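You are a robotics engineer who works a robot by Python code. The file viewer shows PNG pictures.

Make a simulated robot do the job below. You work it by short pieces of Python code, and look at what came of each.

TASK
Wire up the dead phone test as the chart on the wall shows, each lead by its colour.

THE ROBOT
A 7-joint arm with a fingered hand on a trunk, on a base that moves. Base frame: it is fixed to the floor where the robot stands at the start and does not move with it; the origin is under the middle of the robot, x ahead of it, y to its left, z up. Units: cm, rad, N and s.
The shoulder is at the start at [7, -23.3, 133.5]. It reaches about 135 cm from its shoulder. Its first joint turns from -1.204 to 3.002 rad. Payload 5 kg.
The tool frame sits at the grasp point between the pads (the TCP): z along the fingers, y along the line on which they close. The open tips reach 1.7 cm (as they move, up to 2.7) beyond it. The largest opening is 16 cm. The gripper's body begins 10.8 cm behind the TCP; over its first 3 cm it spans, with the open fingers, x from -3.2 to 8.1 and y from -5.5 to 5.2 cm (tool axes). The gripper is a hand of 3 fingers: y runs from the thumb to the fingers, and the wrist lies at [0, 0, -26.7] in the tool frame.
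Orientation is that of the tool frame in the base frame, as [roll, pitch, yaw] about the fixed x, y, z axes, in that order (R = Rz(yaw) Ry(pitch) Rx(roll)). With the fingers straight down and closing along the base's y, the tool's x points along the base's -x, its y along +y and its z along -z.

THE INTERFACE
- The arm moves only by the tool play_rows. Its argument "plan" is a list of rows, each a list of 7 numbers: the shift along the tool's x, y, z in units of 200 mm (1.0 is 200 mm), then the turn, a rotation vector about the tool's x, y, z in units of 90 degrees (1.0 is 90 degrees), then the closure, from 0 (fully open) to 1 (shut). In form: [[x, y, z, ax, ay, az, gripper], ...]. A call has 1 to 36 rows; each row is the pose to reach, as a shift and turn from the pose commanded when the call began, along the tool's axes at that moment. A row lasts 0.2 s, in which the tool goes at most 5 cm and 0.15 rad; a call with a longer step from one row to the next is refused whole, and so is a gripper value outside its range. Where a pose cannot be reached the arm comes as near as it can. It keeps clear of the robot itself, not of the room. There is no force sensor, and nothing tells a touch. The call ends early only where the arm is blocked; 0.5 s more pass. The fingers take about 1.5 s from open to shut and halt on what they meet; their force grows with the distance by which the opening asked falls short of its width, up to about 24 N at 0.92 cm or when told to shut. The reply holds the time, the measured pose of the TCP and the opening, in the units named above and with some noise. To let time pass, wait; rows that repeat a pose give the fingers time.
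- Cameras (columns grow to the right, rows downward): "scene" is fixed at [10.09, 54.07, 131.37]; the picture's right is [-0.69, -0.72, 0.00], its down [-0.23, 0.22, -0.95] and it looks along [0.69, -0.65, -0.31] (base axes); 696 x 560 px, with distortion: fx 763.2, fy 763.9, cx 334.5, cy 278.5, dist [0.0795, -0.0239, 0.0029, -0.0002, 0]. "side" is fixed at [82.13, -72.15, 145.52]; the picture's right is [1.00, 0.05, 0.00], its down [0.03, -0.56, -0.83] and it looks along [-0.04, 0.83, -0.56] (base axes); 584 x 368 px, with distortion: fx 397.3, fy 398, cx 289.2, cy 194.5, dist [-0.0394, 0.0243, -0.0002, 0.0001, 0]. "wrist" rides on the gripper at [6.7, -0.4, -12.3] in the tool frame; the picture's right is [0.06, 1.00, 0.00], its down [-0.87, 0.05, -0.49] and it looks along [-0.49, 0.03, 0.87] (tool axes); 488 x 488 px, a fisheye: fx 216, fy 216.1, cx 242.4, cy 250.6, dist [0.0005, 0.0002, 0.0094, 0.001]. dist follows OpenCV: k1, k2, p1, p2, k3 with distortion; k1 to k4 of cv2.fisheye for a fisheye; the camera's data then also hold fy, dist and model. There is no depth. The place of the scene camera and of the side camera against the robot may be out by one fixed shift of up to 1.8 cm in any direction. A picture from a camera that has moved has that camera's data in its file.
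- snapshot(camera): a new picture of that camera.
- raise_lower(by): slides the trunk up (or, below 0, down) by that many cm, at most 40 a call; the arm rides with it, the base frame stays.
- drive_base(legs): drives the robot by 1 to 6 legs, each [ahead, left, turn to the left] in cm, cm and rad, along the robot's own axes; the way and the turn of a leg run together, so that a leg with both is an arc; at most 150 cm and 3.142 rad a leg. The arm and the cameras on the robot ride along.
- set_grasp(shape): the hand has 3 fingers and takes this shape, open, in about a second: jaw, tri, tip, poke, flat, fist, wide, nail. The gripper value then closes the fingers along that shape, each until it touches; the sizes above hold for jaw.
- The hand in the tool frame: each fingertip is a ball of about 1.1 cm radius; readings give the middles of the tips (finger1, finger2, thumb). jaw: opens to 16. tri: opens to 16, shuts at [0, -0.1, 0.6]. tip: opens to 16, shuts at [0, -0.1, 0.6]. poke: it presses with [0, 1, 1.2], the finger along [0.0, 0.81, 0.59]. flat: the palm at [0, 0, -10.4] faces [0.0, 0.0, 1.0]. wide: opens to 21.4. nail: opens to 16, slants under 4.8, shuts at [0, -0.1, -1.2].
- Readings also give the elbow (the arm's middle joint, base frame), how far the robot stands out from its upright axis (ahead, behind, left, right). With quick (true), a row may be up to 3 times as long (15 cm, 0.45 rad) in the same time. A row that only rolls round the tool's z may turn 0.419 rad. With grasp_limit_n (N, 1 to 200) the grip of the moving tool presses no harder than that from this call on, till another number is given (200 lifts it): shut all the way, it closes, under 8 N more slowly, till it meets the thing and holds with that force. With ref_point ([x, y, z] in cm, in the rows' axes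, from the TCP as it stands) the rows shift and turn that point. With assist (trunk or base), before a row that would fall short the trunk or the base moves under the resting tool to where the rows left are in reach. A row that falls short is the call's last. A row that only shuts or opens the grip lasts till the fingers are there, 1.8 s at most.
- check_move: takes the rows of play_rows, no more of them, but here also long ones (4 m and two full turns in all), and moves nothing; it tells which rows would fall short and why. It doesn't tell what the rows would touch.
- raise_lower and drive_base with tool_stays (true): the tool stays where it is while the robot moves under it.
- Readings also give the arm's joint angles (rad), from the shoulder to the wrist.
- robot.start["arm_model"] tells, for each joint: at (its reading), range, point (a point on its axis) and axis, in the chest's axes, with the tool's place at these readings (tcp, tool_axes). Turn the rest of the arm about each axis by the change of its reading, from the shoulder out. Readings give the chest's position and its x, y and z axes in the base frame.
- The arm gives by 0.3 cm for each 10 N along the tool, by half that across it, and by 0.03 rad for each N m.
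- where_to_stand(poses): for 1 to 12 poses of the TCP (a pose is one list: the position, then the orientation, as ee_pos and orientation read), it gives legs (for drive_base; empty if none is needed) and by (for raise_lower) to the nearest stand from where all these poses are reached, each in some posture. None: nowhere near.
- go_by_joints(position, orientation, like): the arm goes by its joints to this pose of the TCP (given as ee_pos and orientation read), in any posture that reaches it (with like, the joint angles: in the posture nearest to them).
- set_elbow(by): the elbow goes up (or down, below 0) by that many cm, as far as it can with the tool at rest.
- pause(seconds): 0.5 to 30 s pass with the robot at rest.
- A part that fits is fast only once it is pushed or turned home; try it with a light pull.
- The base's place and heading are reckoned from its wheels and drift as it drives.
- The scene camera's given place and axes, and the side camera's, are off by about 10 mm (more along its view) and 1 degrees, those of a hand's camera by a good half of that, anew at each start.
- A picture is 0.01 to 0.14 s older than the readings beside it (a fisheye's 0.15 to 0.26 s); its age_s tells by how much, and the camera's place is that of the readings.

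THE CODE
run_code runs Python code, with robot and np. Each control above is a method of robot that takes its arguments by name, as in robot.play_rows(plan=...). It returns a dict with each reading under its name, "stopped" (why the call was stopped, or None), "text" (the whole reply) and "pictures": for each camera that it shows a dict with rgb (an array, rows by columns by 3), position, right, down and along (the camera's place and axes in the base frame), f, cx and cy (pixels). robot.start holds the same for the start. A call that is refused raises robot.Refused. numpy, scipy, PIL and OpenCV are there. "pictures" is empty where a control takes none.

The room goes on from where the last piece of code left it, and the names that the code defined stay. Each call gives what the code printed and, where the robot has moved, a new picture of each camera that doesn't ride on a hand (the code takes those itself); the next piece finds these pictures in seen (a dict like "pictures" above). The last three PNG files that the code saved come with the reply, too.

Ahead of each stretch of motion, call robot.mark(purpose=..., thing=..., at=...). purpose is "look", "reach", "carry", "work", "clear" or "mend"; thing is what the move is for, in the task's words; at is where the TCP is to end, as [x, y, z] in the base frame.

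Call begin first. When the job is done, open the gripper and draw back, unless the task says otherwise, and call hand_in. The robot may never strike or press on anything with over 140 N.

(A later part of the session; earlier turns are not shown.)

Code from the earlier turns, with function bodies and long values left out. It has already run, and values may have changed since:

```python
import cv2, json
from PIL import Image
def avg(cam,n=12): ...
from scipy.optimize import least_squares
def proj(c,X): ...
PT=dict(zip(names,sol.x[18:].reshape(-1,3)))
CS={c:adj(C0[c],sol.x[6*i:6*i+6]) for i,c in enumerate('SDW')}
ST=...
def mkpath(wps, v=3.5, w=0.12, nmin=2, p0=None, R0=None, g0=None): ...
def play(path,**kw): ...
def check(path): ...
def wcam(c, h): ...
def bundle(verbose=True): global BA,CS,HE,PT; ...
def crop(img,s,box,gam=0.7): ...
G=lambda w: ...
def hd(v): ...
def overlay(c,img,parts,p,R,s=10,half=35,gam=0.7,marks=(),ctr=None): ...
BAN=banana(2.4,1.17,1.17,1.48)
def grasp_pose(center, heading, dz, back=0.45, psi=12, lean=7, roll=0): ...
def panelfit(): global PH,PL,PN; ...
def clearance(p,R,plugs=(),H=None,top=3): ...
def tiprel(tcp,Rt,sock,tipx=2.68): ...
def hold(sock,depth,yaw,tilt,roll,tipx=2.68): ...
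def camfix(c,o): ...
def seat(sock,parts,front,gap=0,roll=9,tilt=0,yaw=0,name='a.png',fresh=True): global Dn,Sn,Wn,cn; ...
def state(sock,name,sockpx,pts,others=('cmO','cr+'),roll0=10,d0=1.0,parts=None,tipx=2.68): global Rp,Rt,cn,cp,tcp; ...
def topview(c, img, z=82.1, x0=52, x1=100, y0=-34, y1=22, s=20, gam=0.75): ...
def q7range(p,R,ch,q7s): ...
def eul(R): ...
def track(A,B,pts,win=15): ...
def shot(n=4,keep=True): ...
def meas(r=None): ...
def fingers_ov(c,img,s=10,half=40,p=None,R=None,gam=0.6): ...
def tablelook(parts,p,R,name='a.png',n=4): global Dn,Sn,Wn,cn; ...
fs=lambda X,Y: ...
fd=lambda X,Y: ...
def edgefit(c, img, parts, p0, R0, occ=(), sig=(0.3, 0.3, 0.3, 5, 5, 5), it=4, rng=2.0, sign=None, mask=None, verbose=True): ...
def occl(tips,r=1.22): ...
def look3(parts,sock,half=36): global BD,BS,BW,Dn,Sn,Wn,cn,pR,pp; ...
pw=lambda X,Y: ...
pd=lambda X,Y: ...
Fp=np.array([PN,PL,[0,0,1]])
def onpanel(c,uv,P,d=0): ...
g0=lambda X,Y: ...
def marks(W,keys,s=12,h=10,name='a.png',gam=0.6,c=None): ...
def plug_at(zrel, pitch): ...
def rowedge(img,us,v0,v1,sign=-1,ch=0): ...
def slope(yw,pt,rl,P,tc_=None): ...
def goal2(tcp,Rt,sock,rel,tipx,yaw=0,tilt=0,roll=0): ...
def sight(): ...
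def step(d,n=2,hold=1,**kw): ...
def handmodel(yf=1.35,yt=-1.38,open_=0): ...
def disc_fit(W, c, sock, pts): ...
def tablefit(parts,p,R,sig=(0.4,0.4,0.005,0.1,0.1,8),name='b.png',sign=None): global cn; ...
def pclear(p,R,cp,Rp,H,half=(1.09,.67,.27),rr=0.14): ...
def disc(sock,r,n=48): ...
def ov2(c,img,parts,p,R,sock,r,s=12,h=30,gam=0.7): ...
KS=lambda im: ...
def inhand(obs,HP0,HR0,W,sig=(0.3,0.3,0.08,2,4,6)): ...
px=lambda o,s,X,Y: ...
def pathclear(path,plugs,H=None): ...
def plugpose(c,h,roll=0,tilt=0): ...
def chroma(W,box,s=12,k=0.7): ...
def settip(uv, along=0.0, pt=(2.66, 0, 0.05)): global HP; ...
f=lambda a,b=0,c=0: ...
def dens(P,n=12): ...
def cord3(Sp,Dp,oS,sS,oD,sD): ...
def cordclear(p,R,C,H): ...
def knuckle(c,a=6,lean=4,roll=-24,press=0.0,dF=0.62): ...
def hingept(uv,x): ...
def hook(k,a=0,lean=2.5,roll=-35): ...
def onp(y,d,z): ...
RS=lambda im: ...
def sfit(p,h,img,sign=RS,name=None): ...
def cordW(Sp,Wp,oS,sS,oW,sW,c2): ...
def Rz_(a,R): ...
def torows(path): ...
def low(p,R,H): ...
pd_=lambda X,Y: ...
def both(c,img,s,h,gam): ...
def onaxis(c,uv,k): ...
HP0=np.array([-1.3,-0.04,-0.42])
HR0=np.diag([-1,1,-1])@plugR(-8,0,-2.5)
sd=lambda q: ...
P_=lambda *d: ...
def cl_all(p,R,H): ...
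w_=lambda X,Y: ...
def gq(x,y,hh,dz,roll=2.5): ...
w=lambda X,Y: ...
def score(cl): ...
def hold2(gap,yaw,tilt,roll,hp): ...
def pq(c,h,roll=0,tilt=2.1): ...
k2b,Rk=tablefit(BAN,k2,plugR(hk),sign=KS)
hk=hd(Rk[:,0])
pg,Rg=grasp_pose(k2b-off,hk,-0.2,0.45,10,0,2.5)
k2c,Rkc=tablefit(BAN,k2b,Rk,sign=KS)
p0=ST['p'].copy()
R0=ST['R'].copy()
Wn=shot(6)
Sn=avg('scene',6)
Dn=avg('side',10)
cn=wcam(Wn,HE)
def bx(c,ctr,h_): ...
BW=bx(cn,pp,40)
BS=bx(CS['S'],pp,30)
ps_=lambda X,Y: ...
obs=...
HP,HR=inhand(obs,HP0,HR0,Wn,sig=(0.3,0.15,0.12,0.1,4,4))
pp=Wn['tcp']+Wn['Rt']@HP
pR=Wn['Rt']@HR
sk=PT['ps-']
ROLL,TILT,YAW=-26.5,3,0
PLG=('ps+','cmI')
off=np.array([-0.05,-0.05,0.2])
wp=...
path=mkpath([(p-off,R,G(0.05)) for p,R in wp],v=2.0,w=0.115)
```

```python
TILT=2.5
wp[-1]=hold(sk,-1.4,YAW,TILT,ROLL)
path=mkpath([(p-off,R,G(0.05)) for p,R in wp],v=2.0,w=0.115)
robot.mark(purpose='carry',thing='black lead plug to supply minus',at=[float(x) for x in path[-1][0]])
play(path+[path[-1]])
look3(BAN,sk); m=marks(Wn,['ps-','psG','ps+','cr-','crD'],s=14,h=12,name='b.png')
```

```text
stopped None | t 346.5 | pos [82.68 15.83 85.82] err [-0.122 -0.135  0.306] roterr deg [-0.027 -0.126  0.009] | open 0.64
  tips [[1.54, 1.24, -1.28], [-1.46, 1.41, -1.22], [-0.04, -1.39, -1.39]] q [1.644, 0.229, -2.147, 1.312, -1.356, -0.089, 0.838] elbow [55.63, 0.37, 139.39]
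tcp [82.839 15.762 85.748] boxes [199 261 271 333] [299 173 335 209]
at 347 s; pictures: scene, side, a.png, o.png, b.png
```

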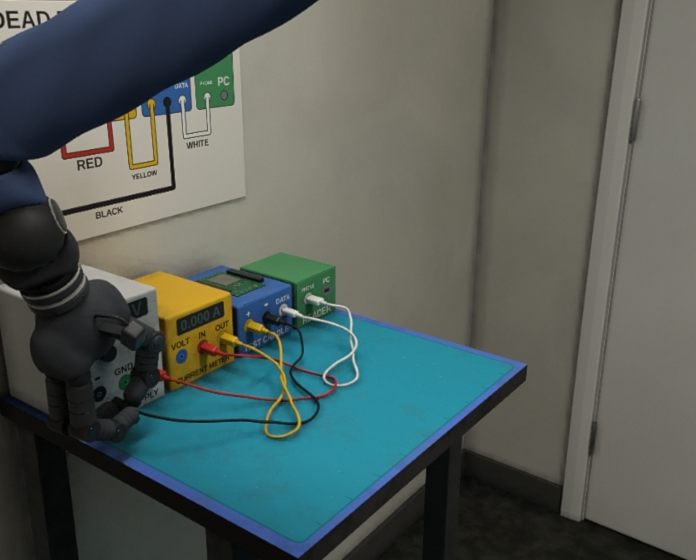

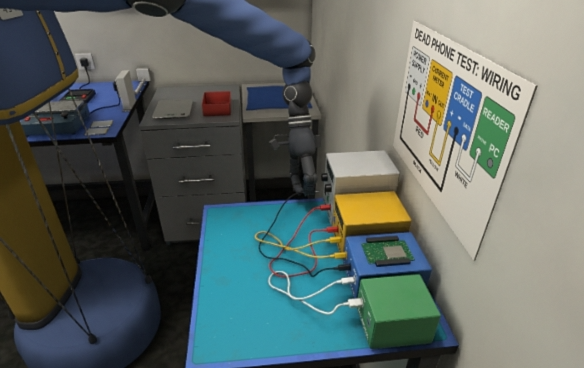

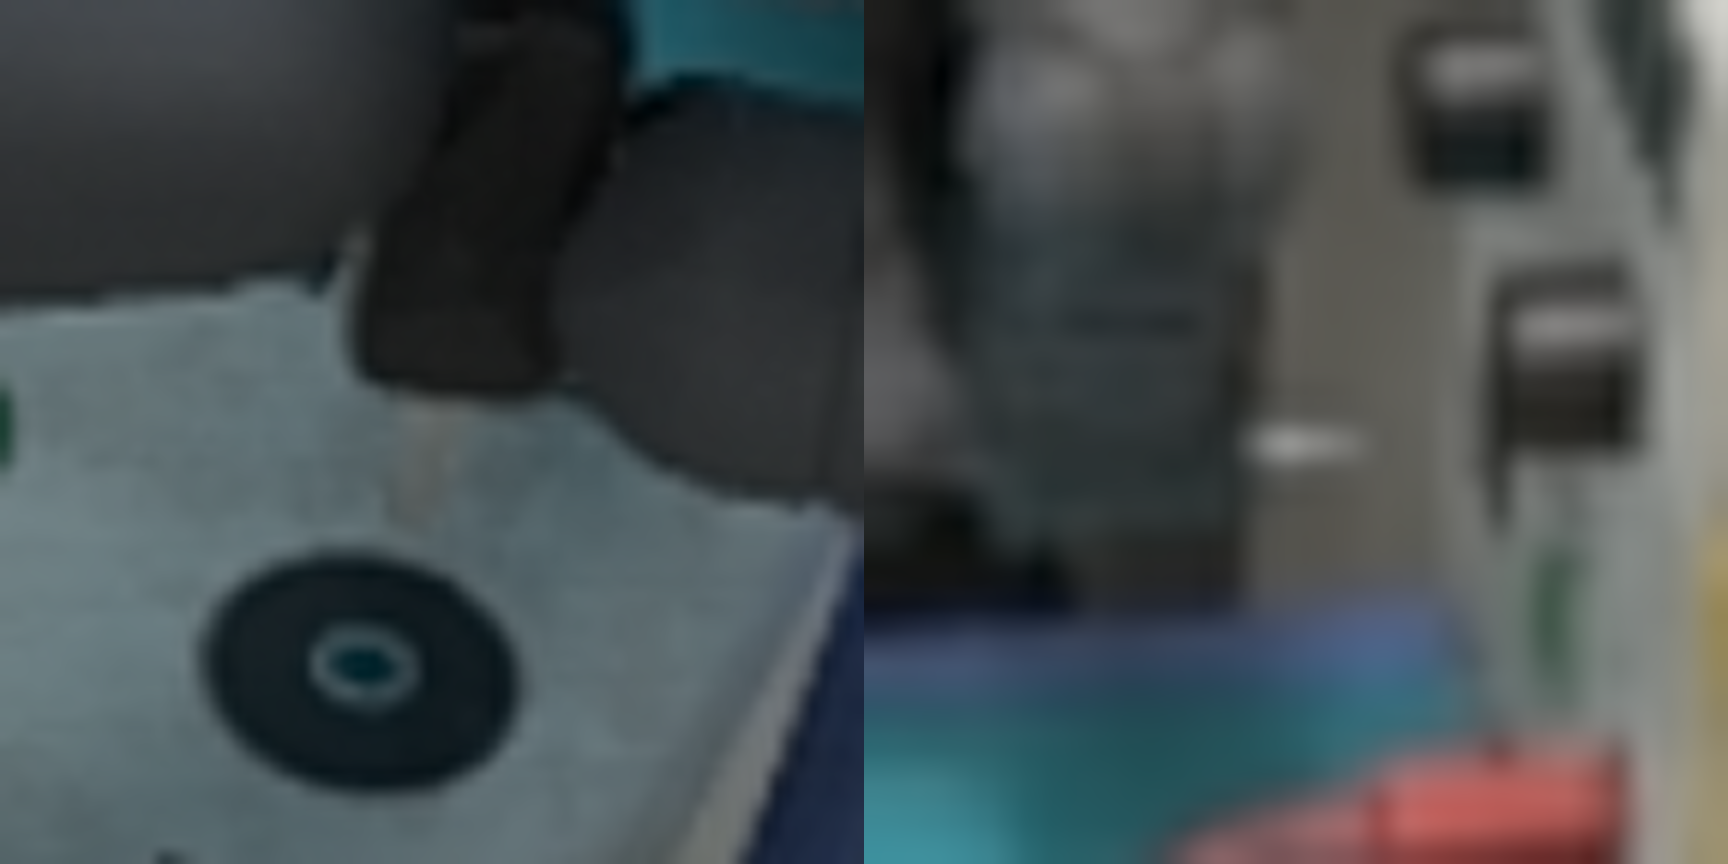

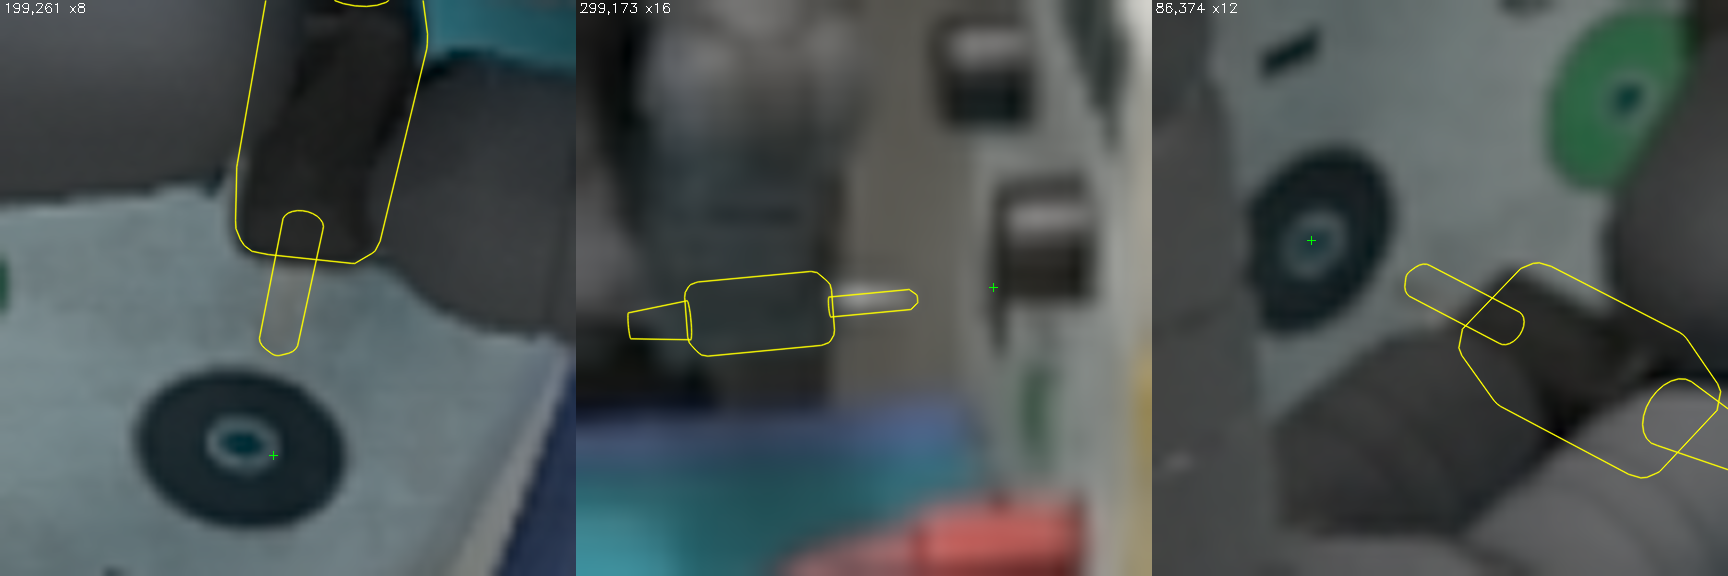

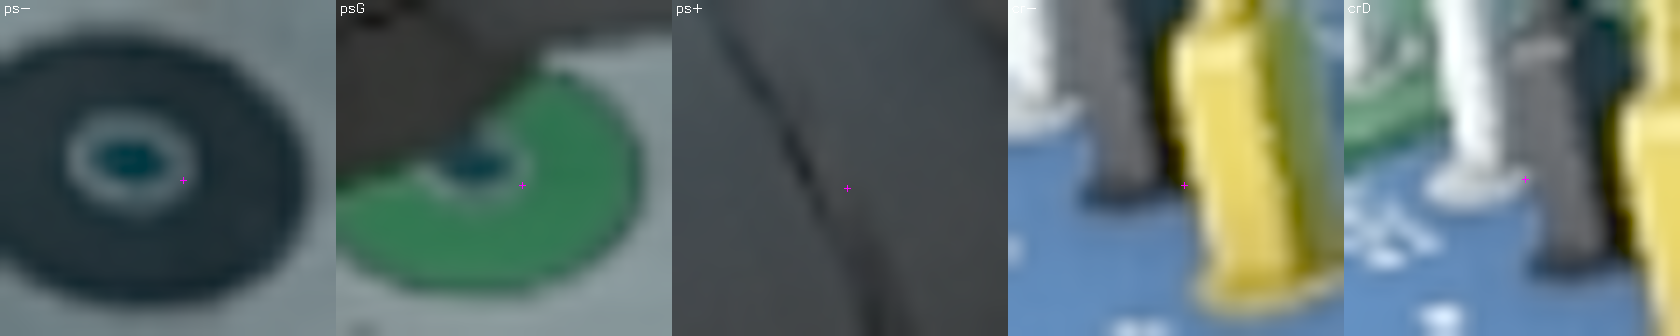

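```python
cn,tcp,Rt=camfix(Wn,{'ps-':m('ps-',130,162),'psG':m('psG',474,165),'cr-':m('cr-',1148,187),'crD':m('crD',1486,182)})
rel=tiprel(tcp,Rt,sk)
t=tcp+Rt@(HP+HR@[2.66,0,0.05]); print('wrist px',(proj(cn,t)[0]-BW[:2]+0.5)*12,'side',sd(t),'sock side',sd(sk),'psG',sd(PT['psG']))
print('sight',sight())
BS=bx(CS['S'],sk-PN*1.5,24); Sn=avg('scene',12)
Image.fromarray(np.hstack([chroma(Wn,BW,12,0.9),crop(Sn['f32'],18,BS,0.5)])).save('a.png'); print(BS,(proj(CS['S'],t)[0]-BS[:2]+0.5)*18+[864,0],(proj(CS['S'],sk)[0]-BS[:2]+0.5)*18+[864,0])
Image.fromarray(crop(Wn['f32'],3,[0,0,488,488],0.7)).save('c.png')
```

```text
shift [ 0.039  0.277 -0.105] res [ 0.5  0.3 -0.6  1.   0.5 -0.8  1.5 -0.7]
tip rel (in,left,up) [-1.254  0.098 -0.137] yaw -0.0 tilt 2.4
wrist px [415.835 528.539] side [1376.  438.] sock side [1490.  431.] psG [1551.  619.]
sight [ 0.729 -0.217 -0.65 ]
[ 82 373 130 421] [1283.791  455.989] [1174.617  378.385]
at 347 s; pictures: a.png, c.png
```

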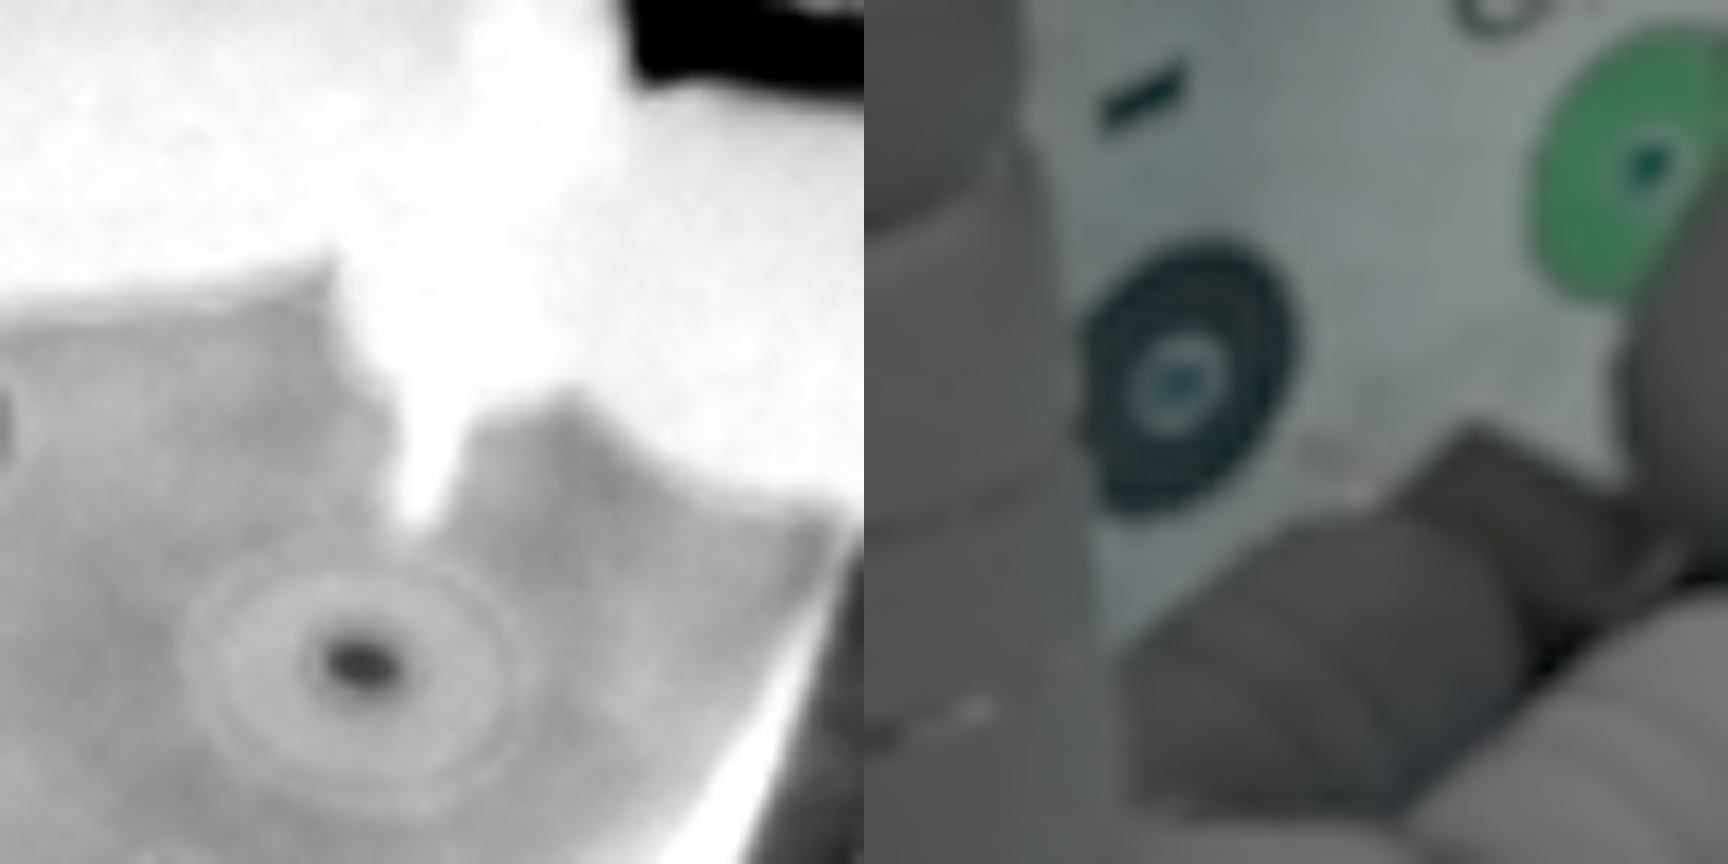

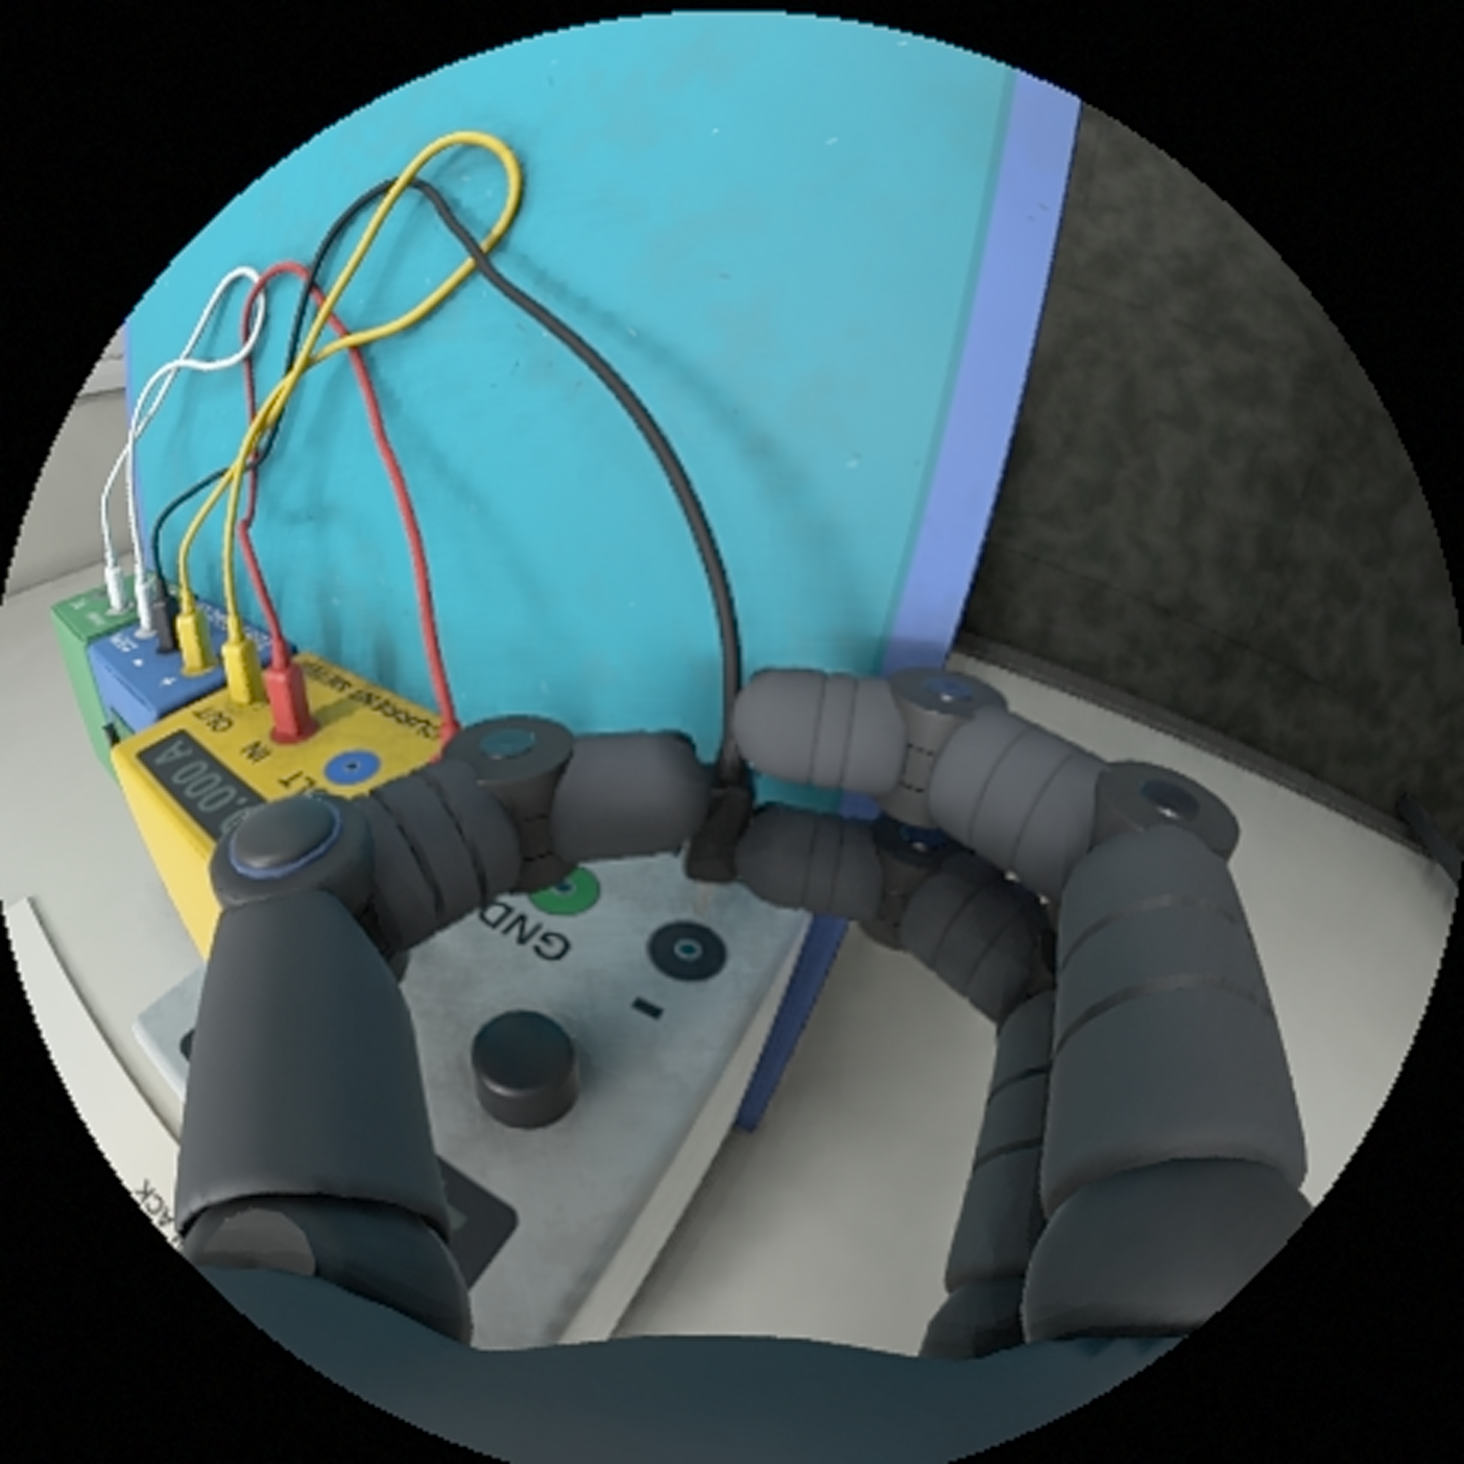

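```python
Sn=avg('scene',24)
F=Sn['f32']; c=(F[...,0]-0.5*(F[...,1]+F[...,2])*0.97)[BS[1]:BS[3],BS[0]:BS[2]]
sub=c[18:32,20:32]; lo,hi=np.percentile(sub,[3,97]); im=cv2.resize(np.clip((c-lo)/(hi-lo),0,1).astype(np.float32)*255,None,fx=18,fy=18,interpolation=cv2.INTER_CUBIC).clip(0,255).astype(np.uint8)
g_=F.mean(2)[BS[1]:BS[3],BS[0]:BS[2]]; sub=g_[20:28,22:30]; lo,hi=sub.mean()-8,sub.mean()+8; im2=cv2.resize(np.clip((g_-lo)/(hi-lo),0,1).astype(np.float32)*255,None,fx=18,fy=18,interpolation=cv2.INTER_CUBIC).clip(0,255).astype(np.uint8)
Image.fromarray(np.hstack([im2,im])).save('a.png')
```

```text
at 347 s; pictures: a.png
```

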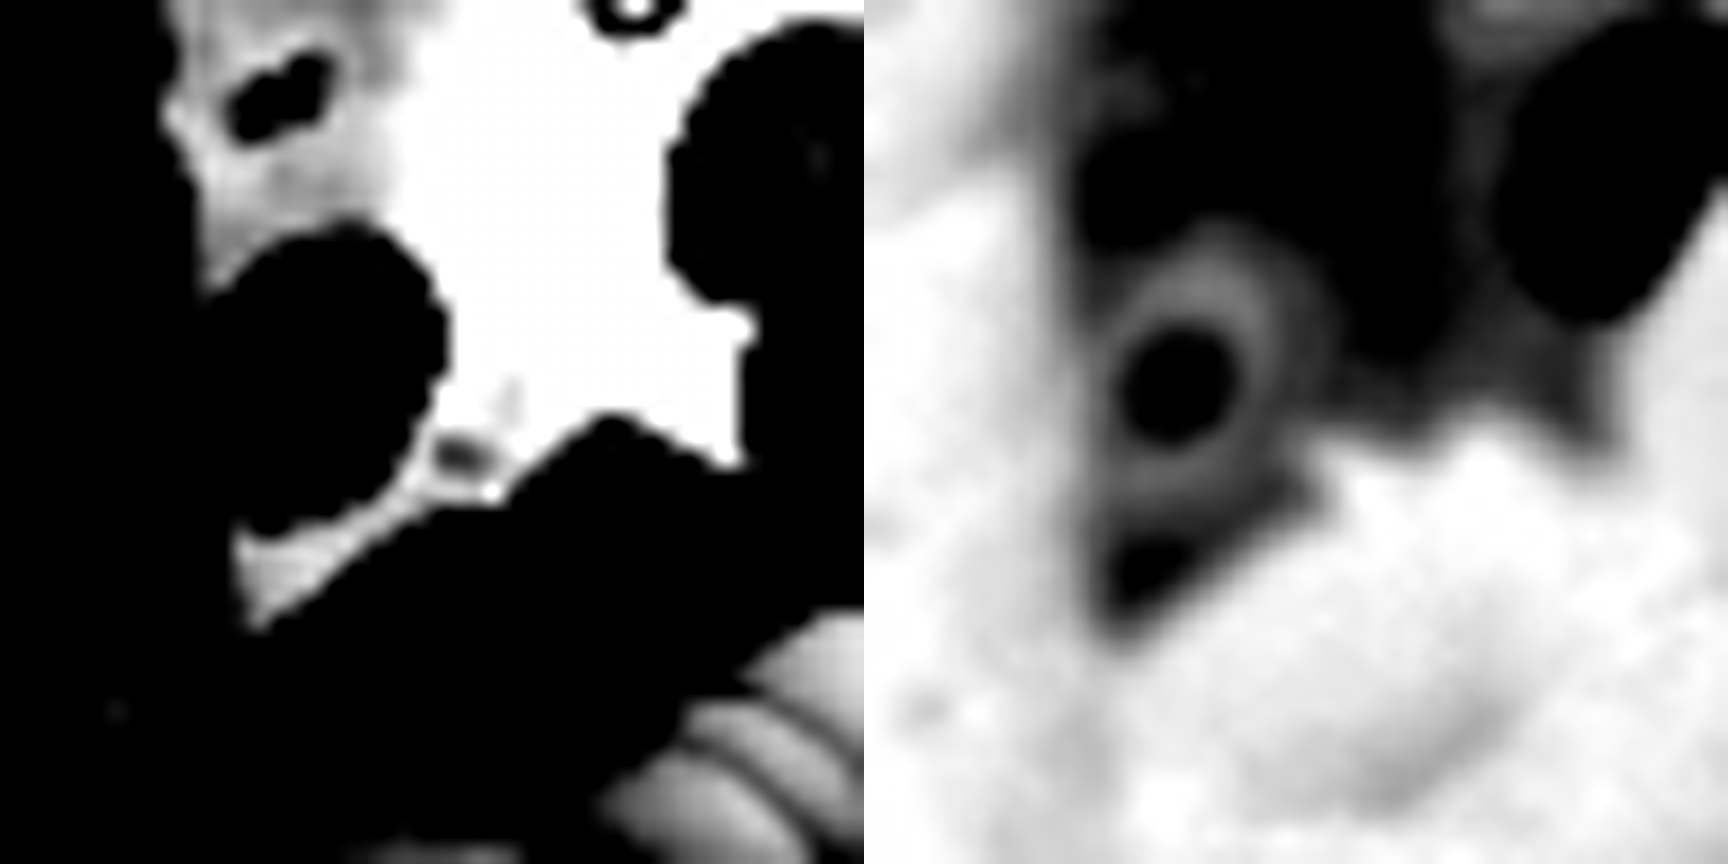

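```python
def tri3(uw,us,ud):
    def res(q):
        return np.r_[((proj(cn,q)[0]-BW[:2]+0.5)*12-uw)/4,((proj(CS['S'],q)[0]-BS[:2]+0.5)*18+[864,0]-us)/8,((proj(CS['D'],q)[0]-BD[:2]+0.5)*24+[864,0]-ud)/10]
    s=least_squares(res,t); print('tip rel',Fp@(s.x-sk),'res',s.fun.round(1)); return s.x
q=tri3(np.array([417,530]),np.array([1296.5,443.4]),np.array([1370,441]))
print('model tip rel',Fp@(t-sk))
```

```text
tip rel [-1.378  0.146  0.003] res [-0.6 -0.3 -0.9  0.7 -0.3 -1.1]
model tip rel [-1.276  0.12  -0.093]
at 347 s; pictures: none, as the robot has not moved
```

```python
settip(pw(417,530),along=-0.12); rel=tiprel(tcp,Rt,sk)
robot.mark(purpose='carry',thing='black lead plug to supply minus',at=[float(x) for x in ST['p']+PN*1.1])
step((1.1,-0.14,0.02),n=3,hold=1)
look3(BAN,sk); m=marks(Wn,['ps-','psG','cmV','cmI','crD'],s=14,h=12,name='b.png')
Sn=avg('scene',12); Image.fromarray(np.hstack([chroma(Wn,BW,12,0.9),crop(Sn['f32'],18,BS,0.5)])).save('o.png')
```

```text
HP [-1.24  -0.    -0.614]
tip rel (in,left,up) [-1.335  0.137 -0.056] yaw -0.0 tilt 2.4
stopped None | t 347.4 | pos [83.79 16.02 85.84] err [-0.12   0.027  0.306] roterr deg [-0.027 -0.126  0.009] | open 0.64
  tips [[1.54, 1.24, -1.28], [-1.46, 1.41, -1.22], [-0.04, -1.39, -1.39]] q [1.639, 0.216, -2.147, 1.276, -1.353, -0.082, 0.813] elbow [55.89, 0.99, 139.48]
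tcp [83.807 15.785 85.815] boxes [201 256 273 328] [300 173 336 209]
at 347 s; pictures: scene, side, a.png, b.png, o.png
```

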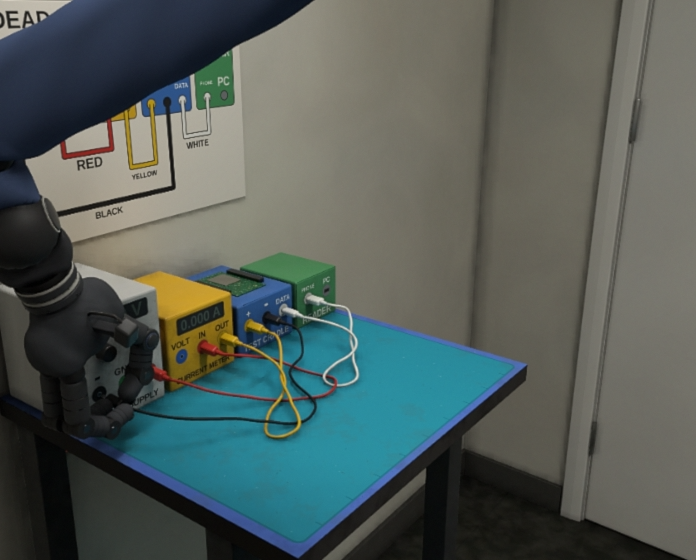

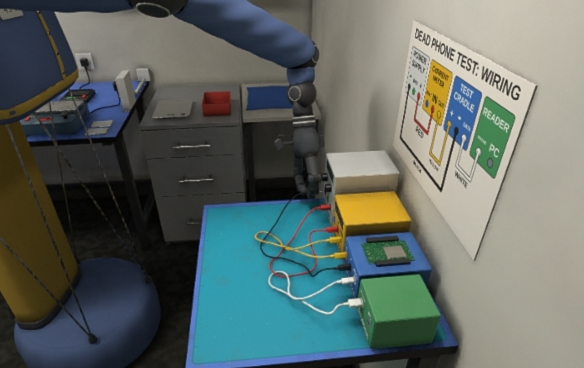

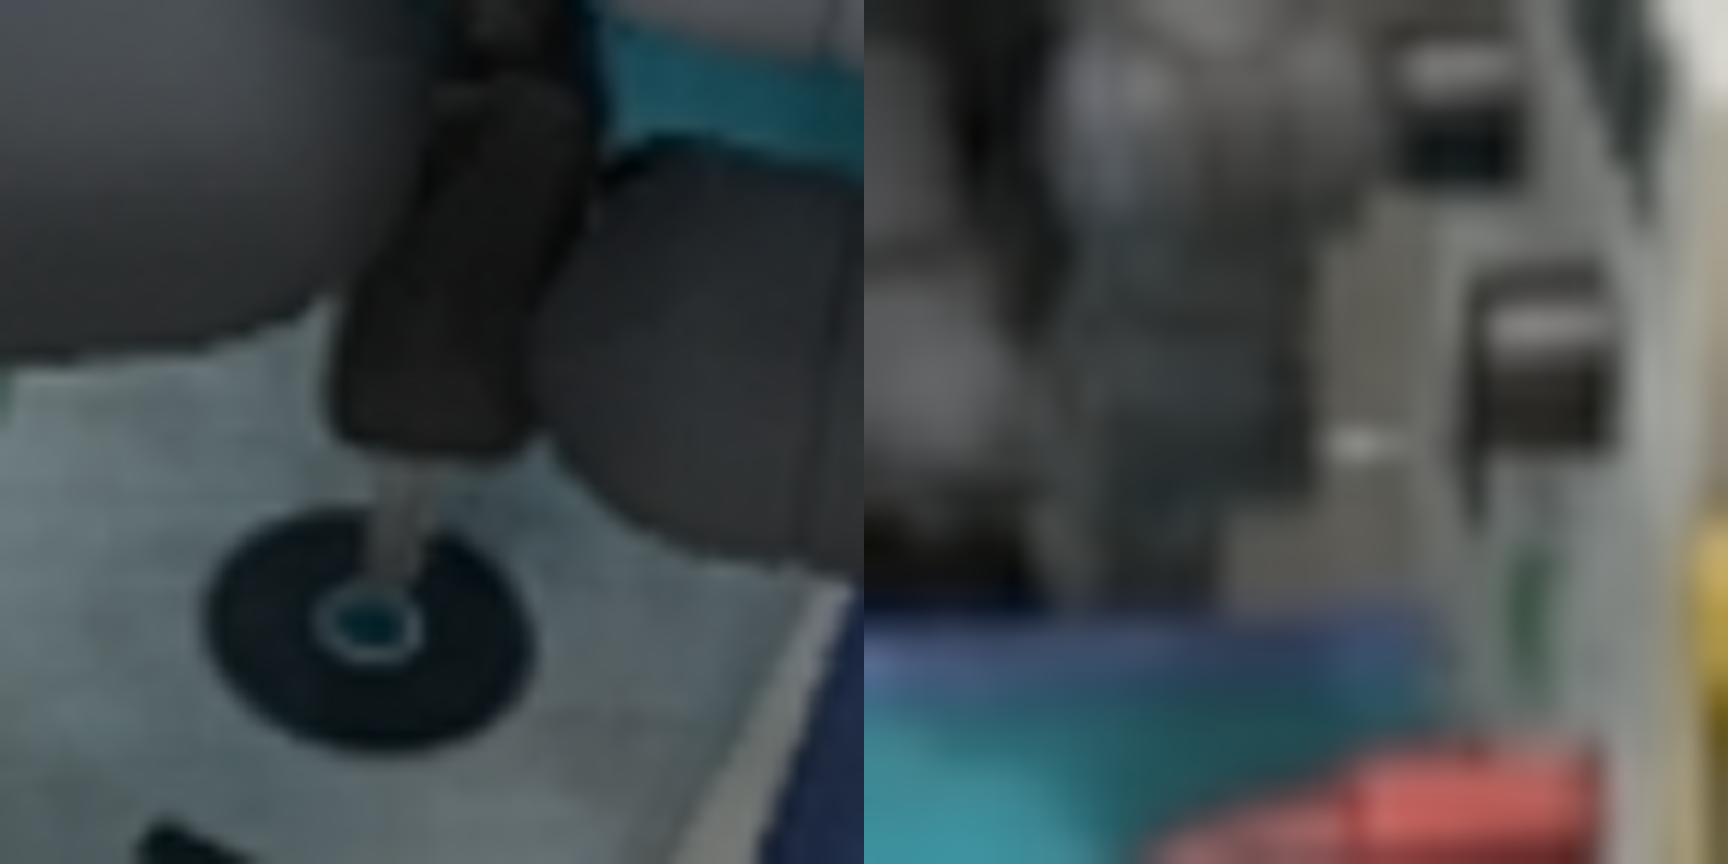

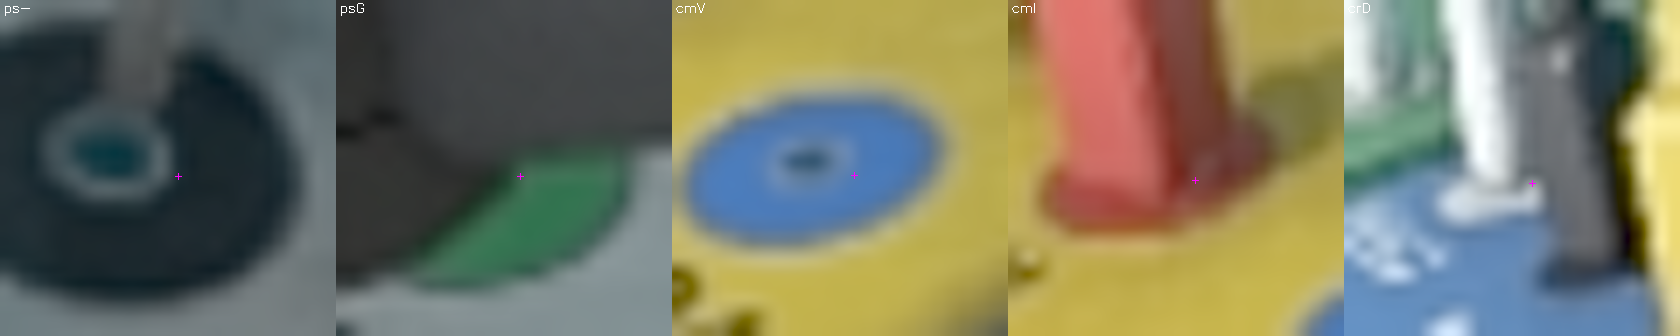

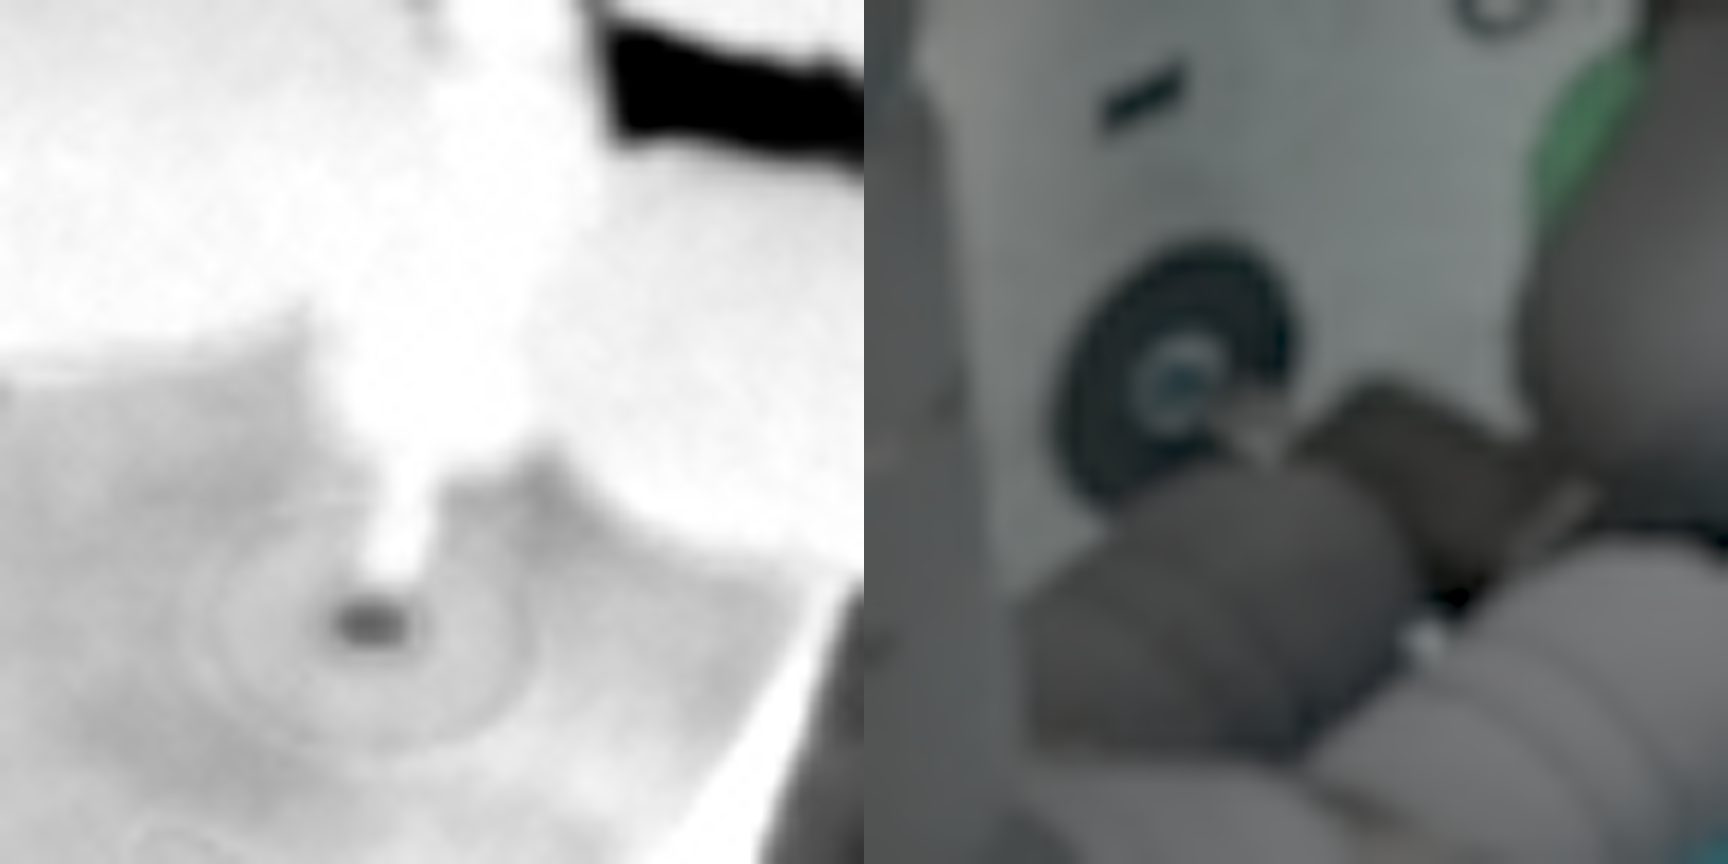

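```python
cn,tcp,Rt=camfix(Wn,{'ps-':m('ps-',110,157),'cmV':m('cmV',812,164),'cmI':m('cmI',1155,177),'crD':m('crD',1495,195)})
rel=tiprel(tcp,Rt,sk); t=tcp+Rt@(HP+HR@[2.66,0,0.05])
print('wrist px',(proj(cn,t)[0]-BW[:2]+0.5)*12,'hole',(proj(cn,sk)[0]-BW[:2]+0.5)*12,'side',sd(t),'scene',(proj(CS['S'],t)[0]-BS[:2]+0.5)*18+[864,0])
q=tri3(np.array([390,592]),np.array([1203,393]),sd(t))
for d in(0.7,1.1,1.7): print(d,clearance(tcp+PN*d,Rt,plugs=PLG,H=handmodel(open_=0.05),top=5))
Image.fromarray(np.hstack([crop(Sn['f32'],6,[40,290,180,440],0.5),crop(Wn['f32'],5,[40,250,220,430],0.6)])).save('b.png')
```

```text
shift [-0.032  0.329 -0.095] res [ 0.9  0.5 -0.8  1.1 -0.1 -0.1  1.7 -2. ]
tip rel (in,left,up) [-0.437  0.076  0.021] yaw -0.0 tilt 2.4
wrist px [393.5 590.5] hole [373.799 628.789] side [1425.  424.] scene [1205.063  395.913]
tip rel [-0.44   0.083  0.071] res [ 0.1  0.1  0.3  0.   0.2 -0. ]
0.7 [(0.87, 'Tprox', 'knR'), (1.01, 'Tprox', 'knL'), (1.13, 'palm', 'ps'), (1.17, 'Fdist', 'ps'), (1.25, 'Tmid', 'knL')]
1.1 [(0.77, 'Fdist', 'ps'), (0.77, 'Tprox', 'knR'), (0.83, 'palm', 'ps'), (0.84, 'Tprox', 'knL'), (0.94, 'Tmid', 'knL')]
1.7 [(0.17, 'Fdist', 'ps'), (0.43, 'palm', 'ps'), (0.48, 'Tprox', 'ps'), (0.54, 'Tmid', 'knL'), (0.57, 'Tmid', 'knR')]
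at 347 s; pictures: b.png
```

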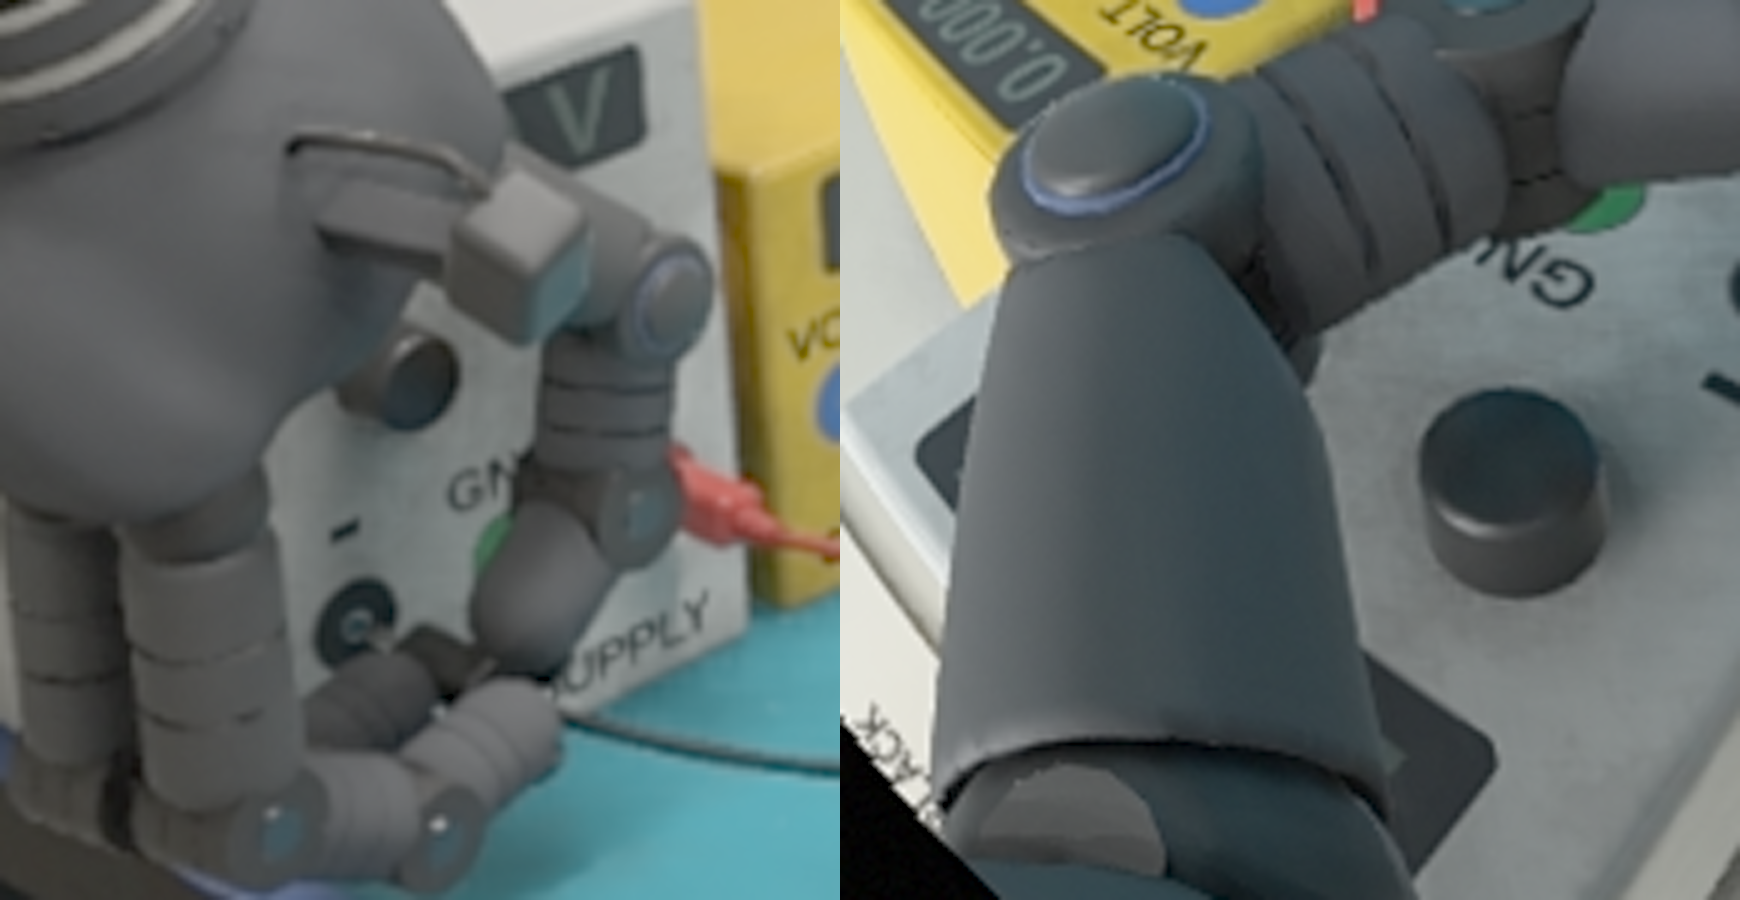

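```python
robot.mark(purpose='work',thing='black lead plug into supply minus',at=[float(x) for x in ST['p']+PN*1.3])
step((0.35,-0.09,-0.05),n=1,hold=1)
look3(BAN,sk)
Sn=avg('scene',12); Image.fromarray(np.hstack([crop(Wn['f32'],12,BW,0.55),crop(Sn['f32'],18,BS,0.5)])).save('o.png')
```

```text
stopped None | t 348.0 | pos [84.23 16.08 85.72] err [-0.04   0.123  0.236] roterr deg [-0.082 -0.141  0.066] | open 0.64
  tips [[1.54, 1.24, -1.28], [-1.46, 1.41, -1.22], [0.06, -1.41, -1.53]] q [1.637, 0.213, -2.149, 1.26, -1.349, -0.08, 0.803] elbow [55.49, 1.47, 139.37]
tcp [84.278 15.815 85.674] boxes [202 255 274 327] [301 173 337 209]
at 348 s; pictures: scene, side, a.png, o.png
```

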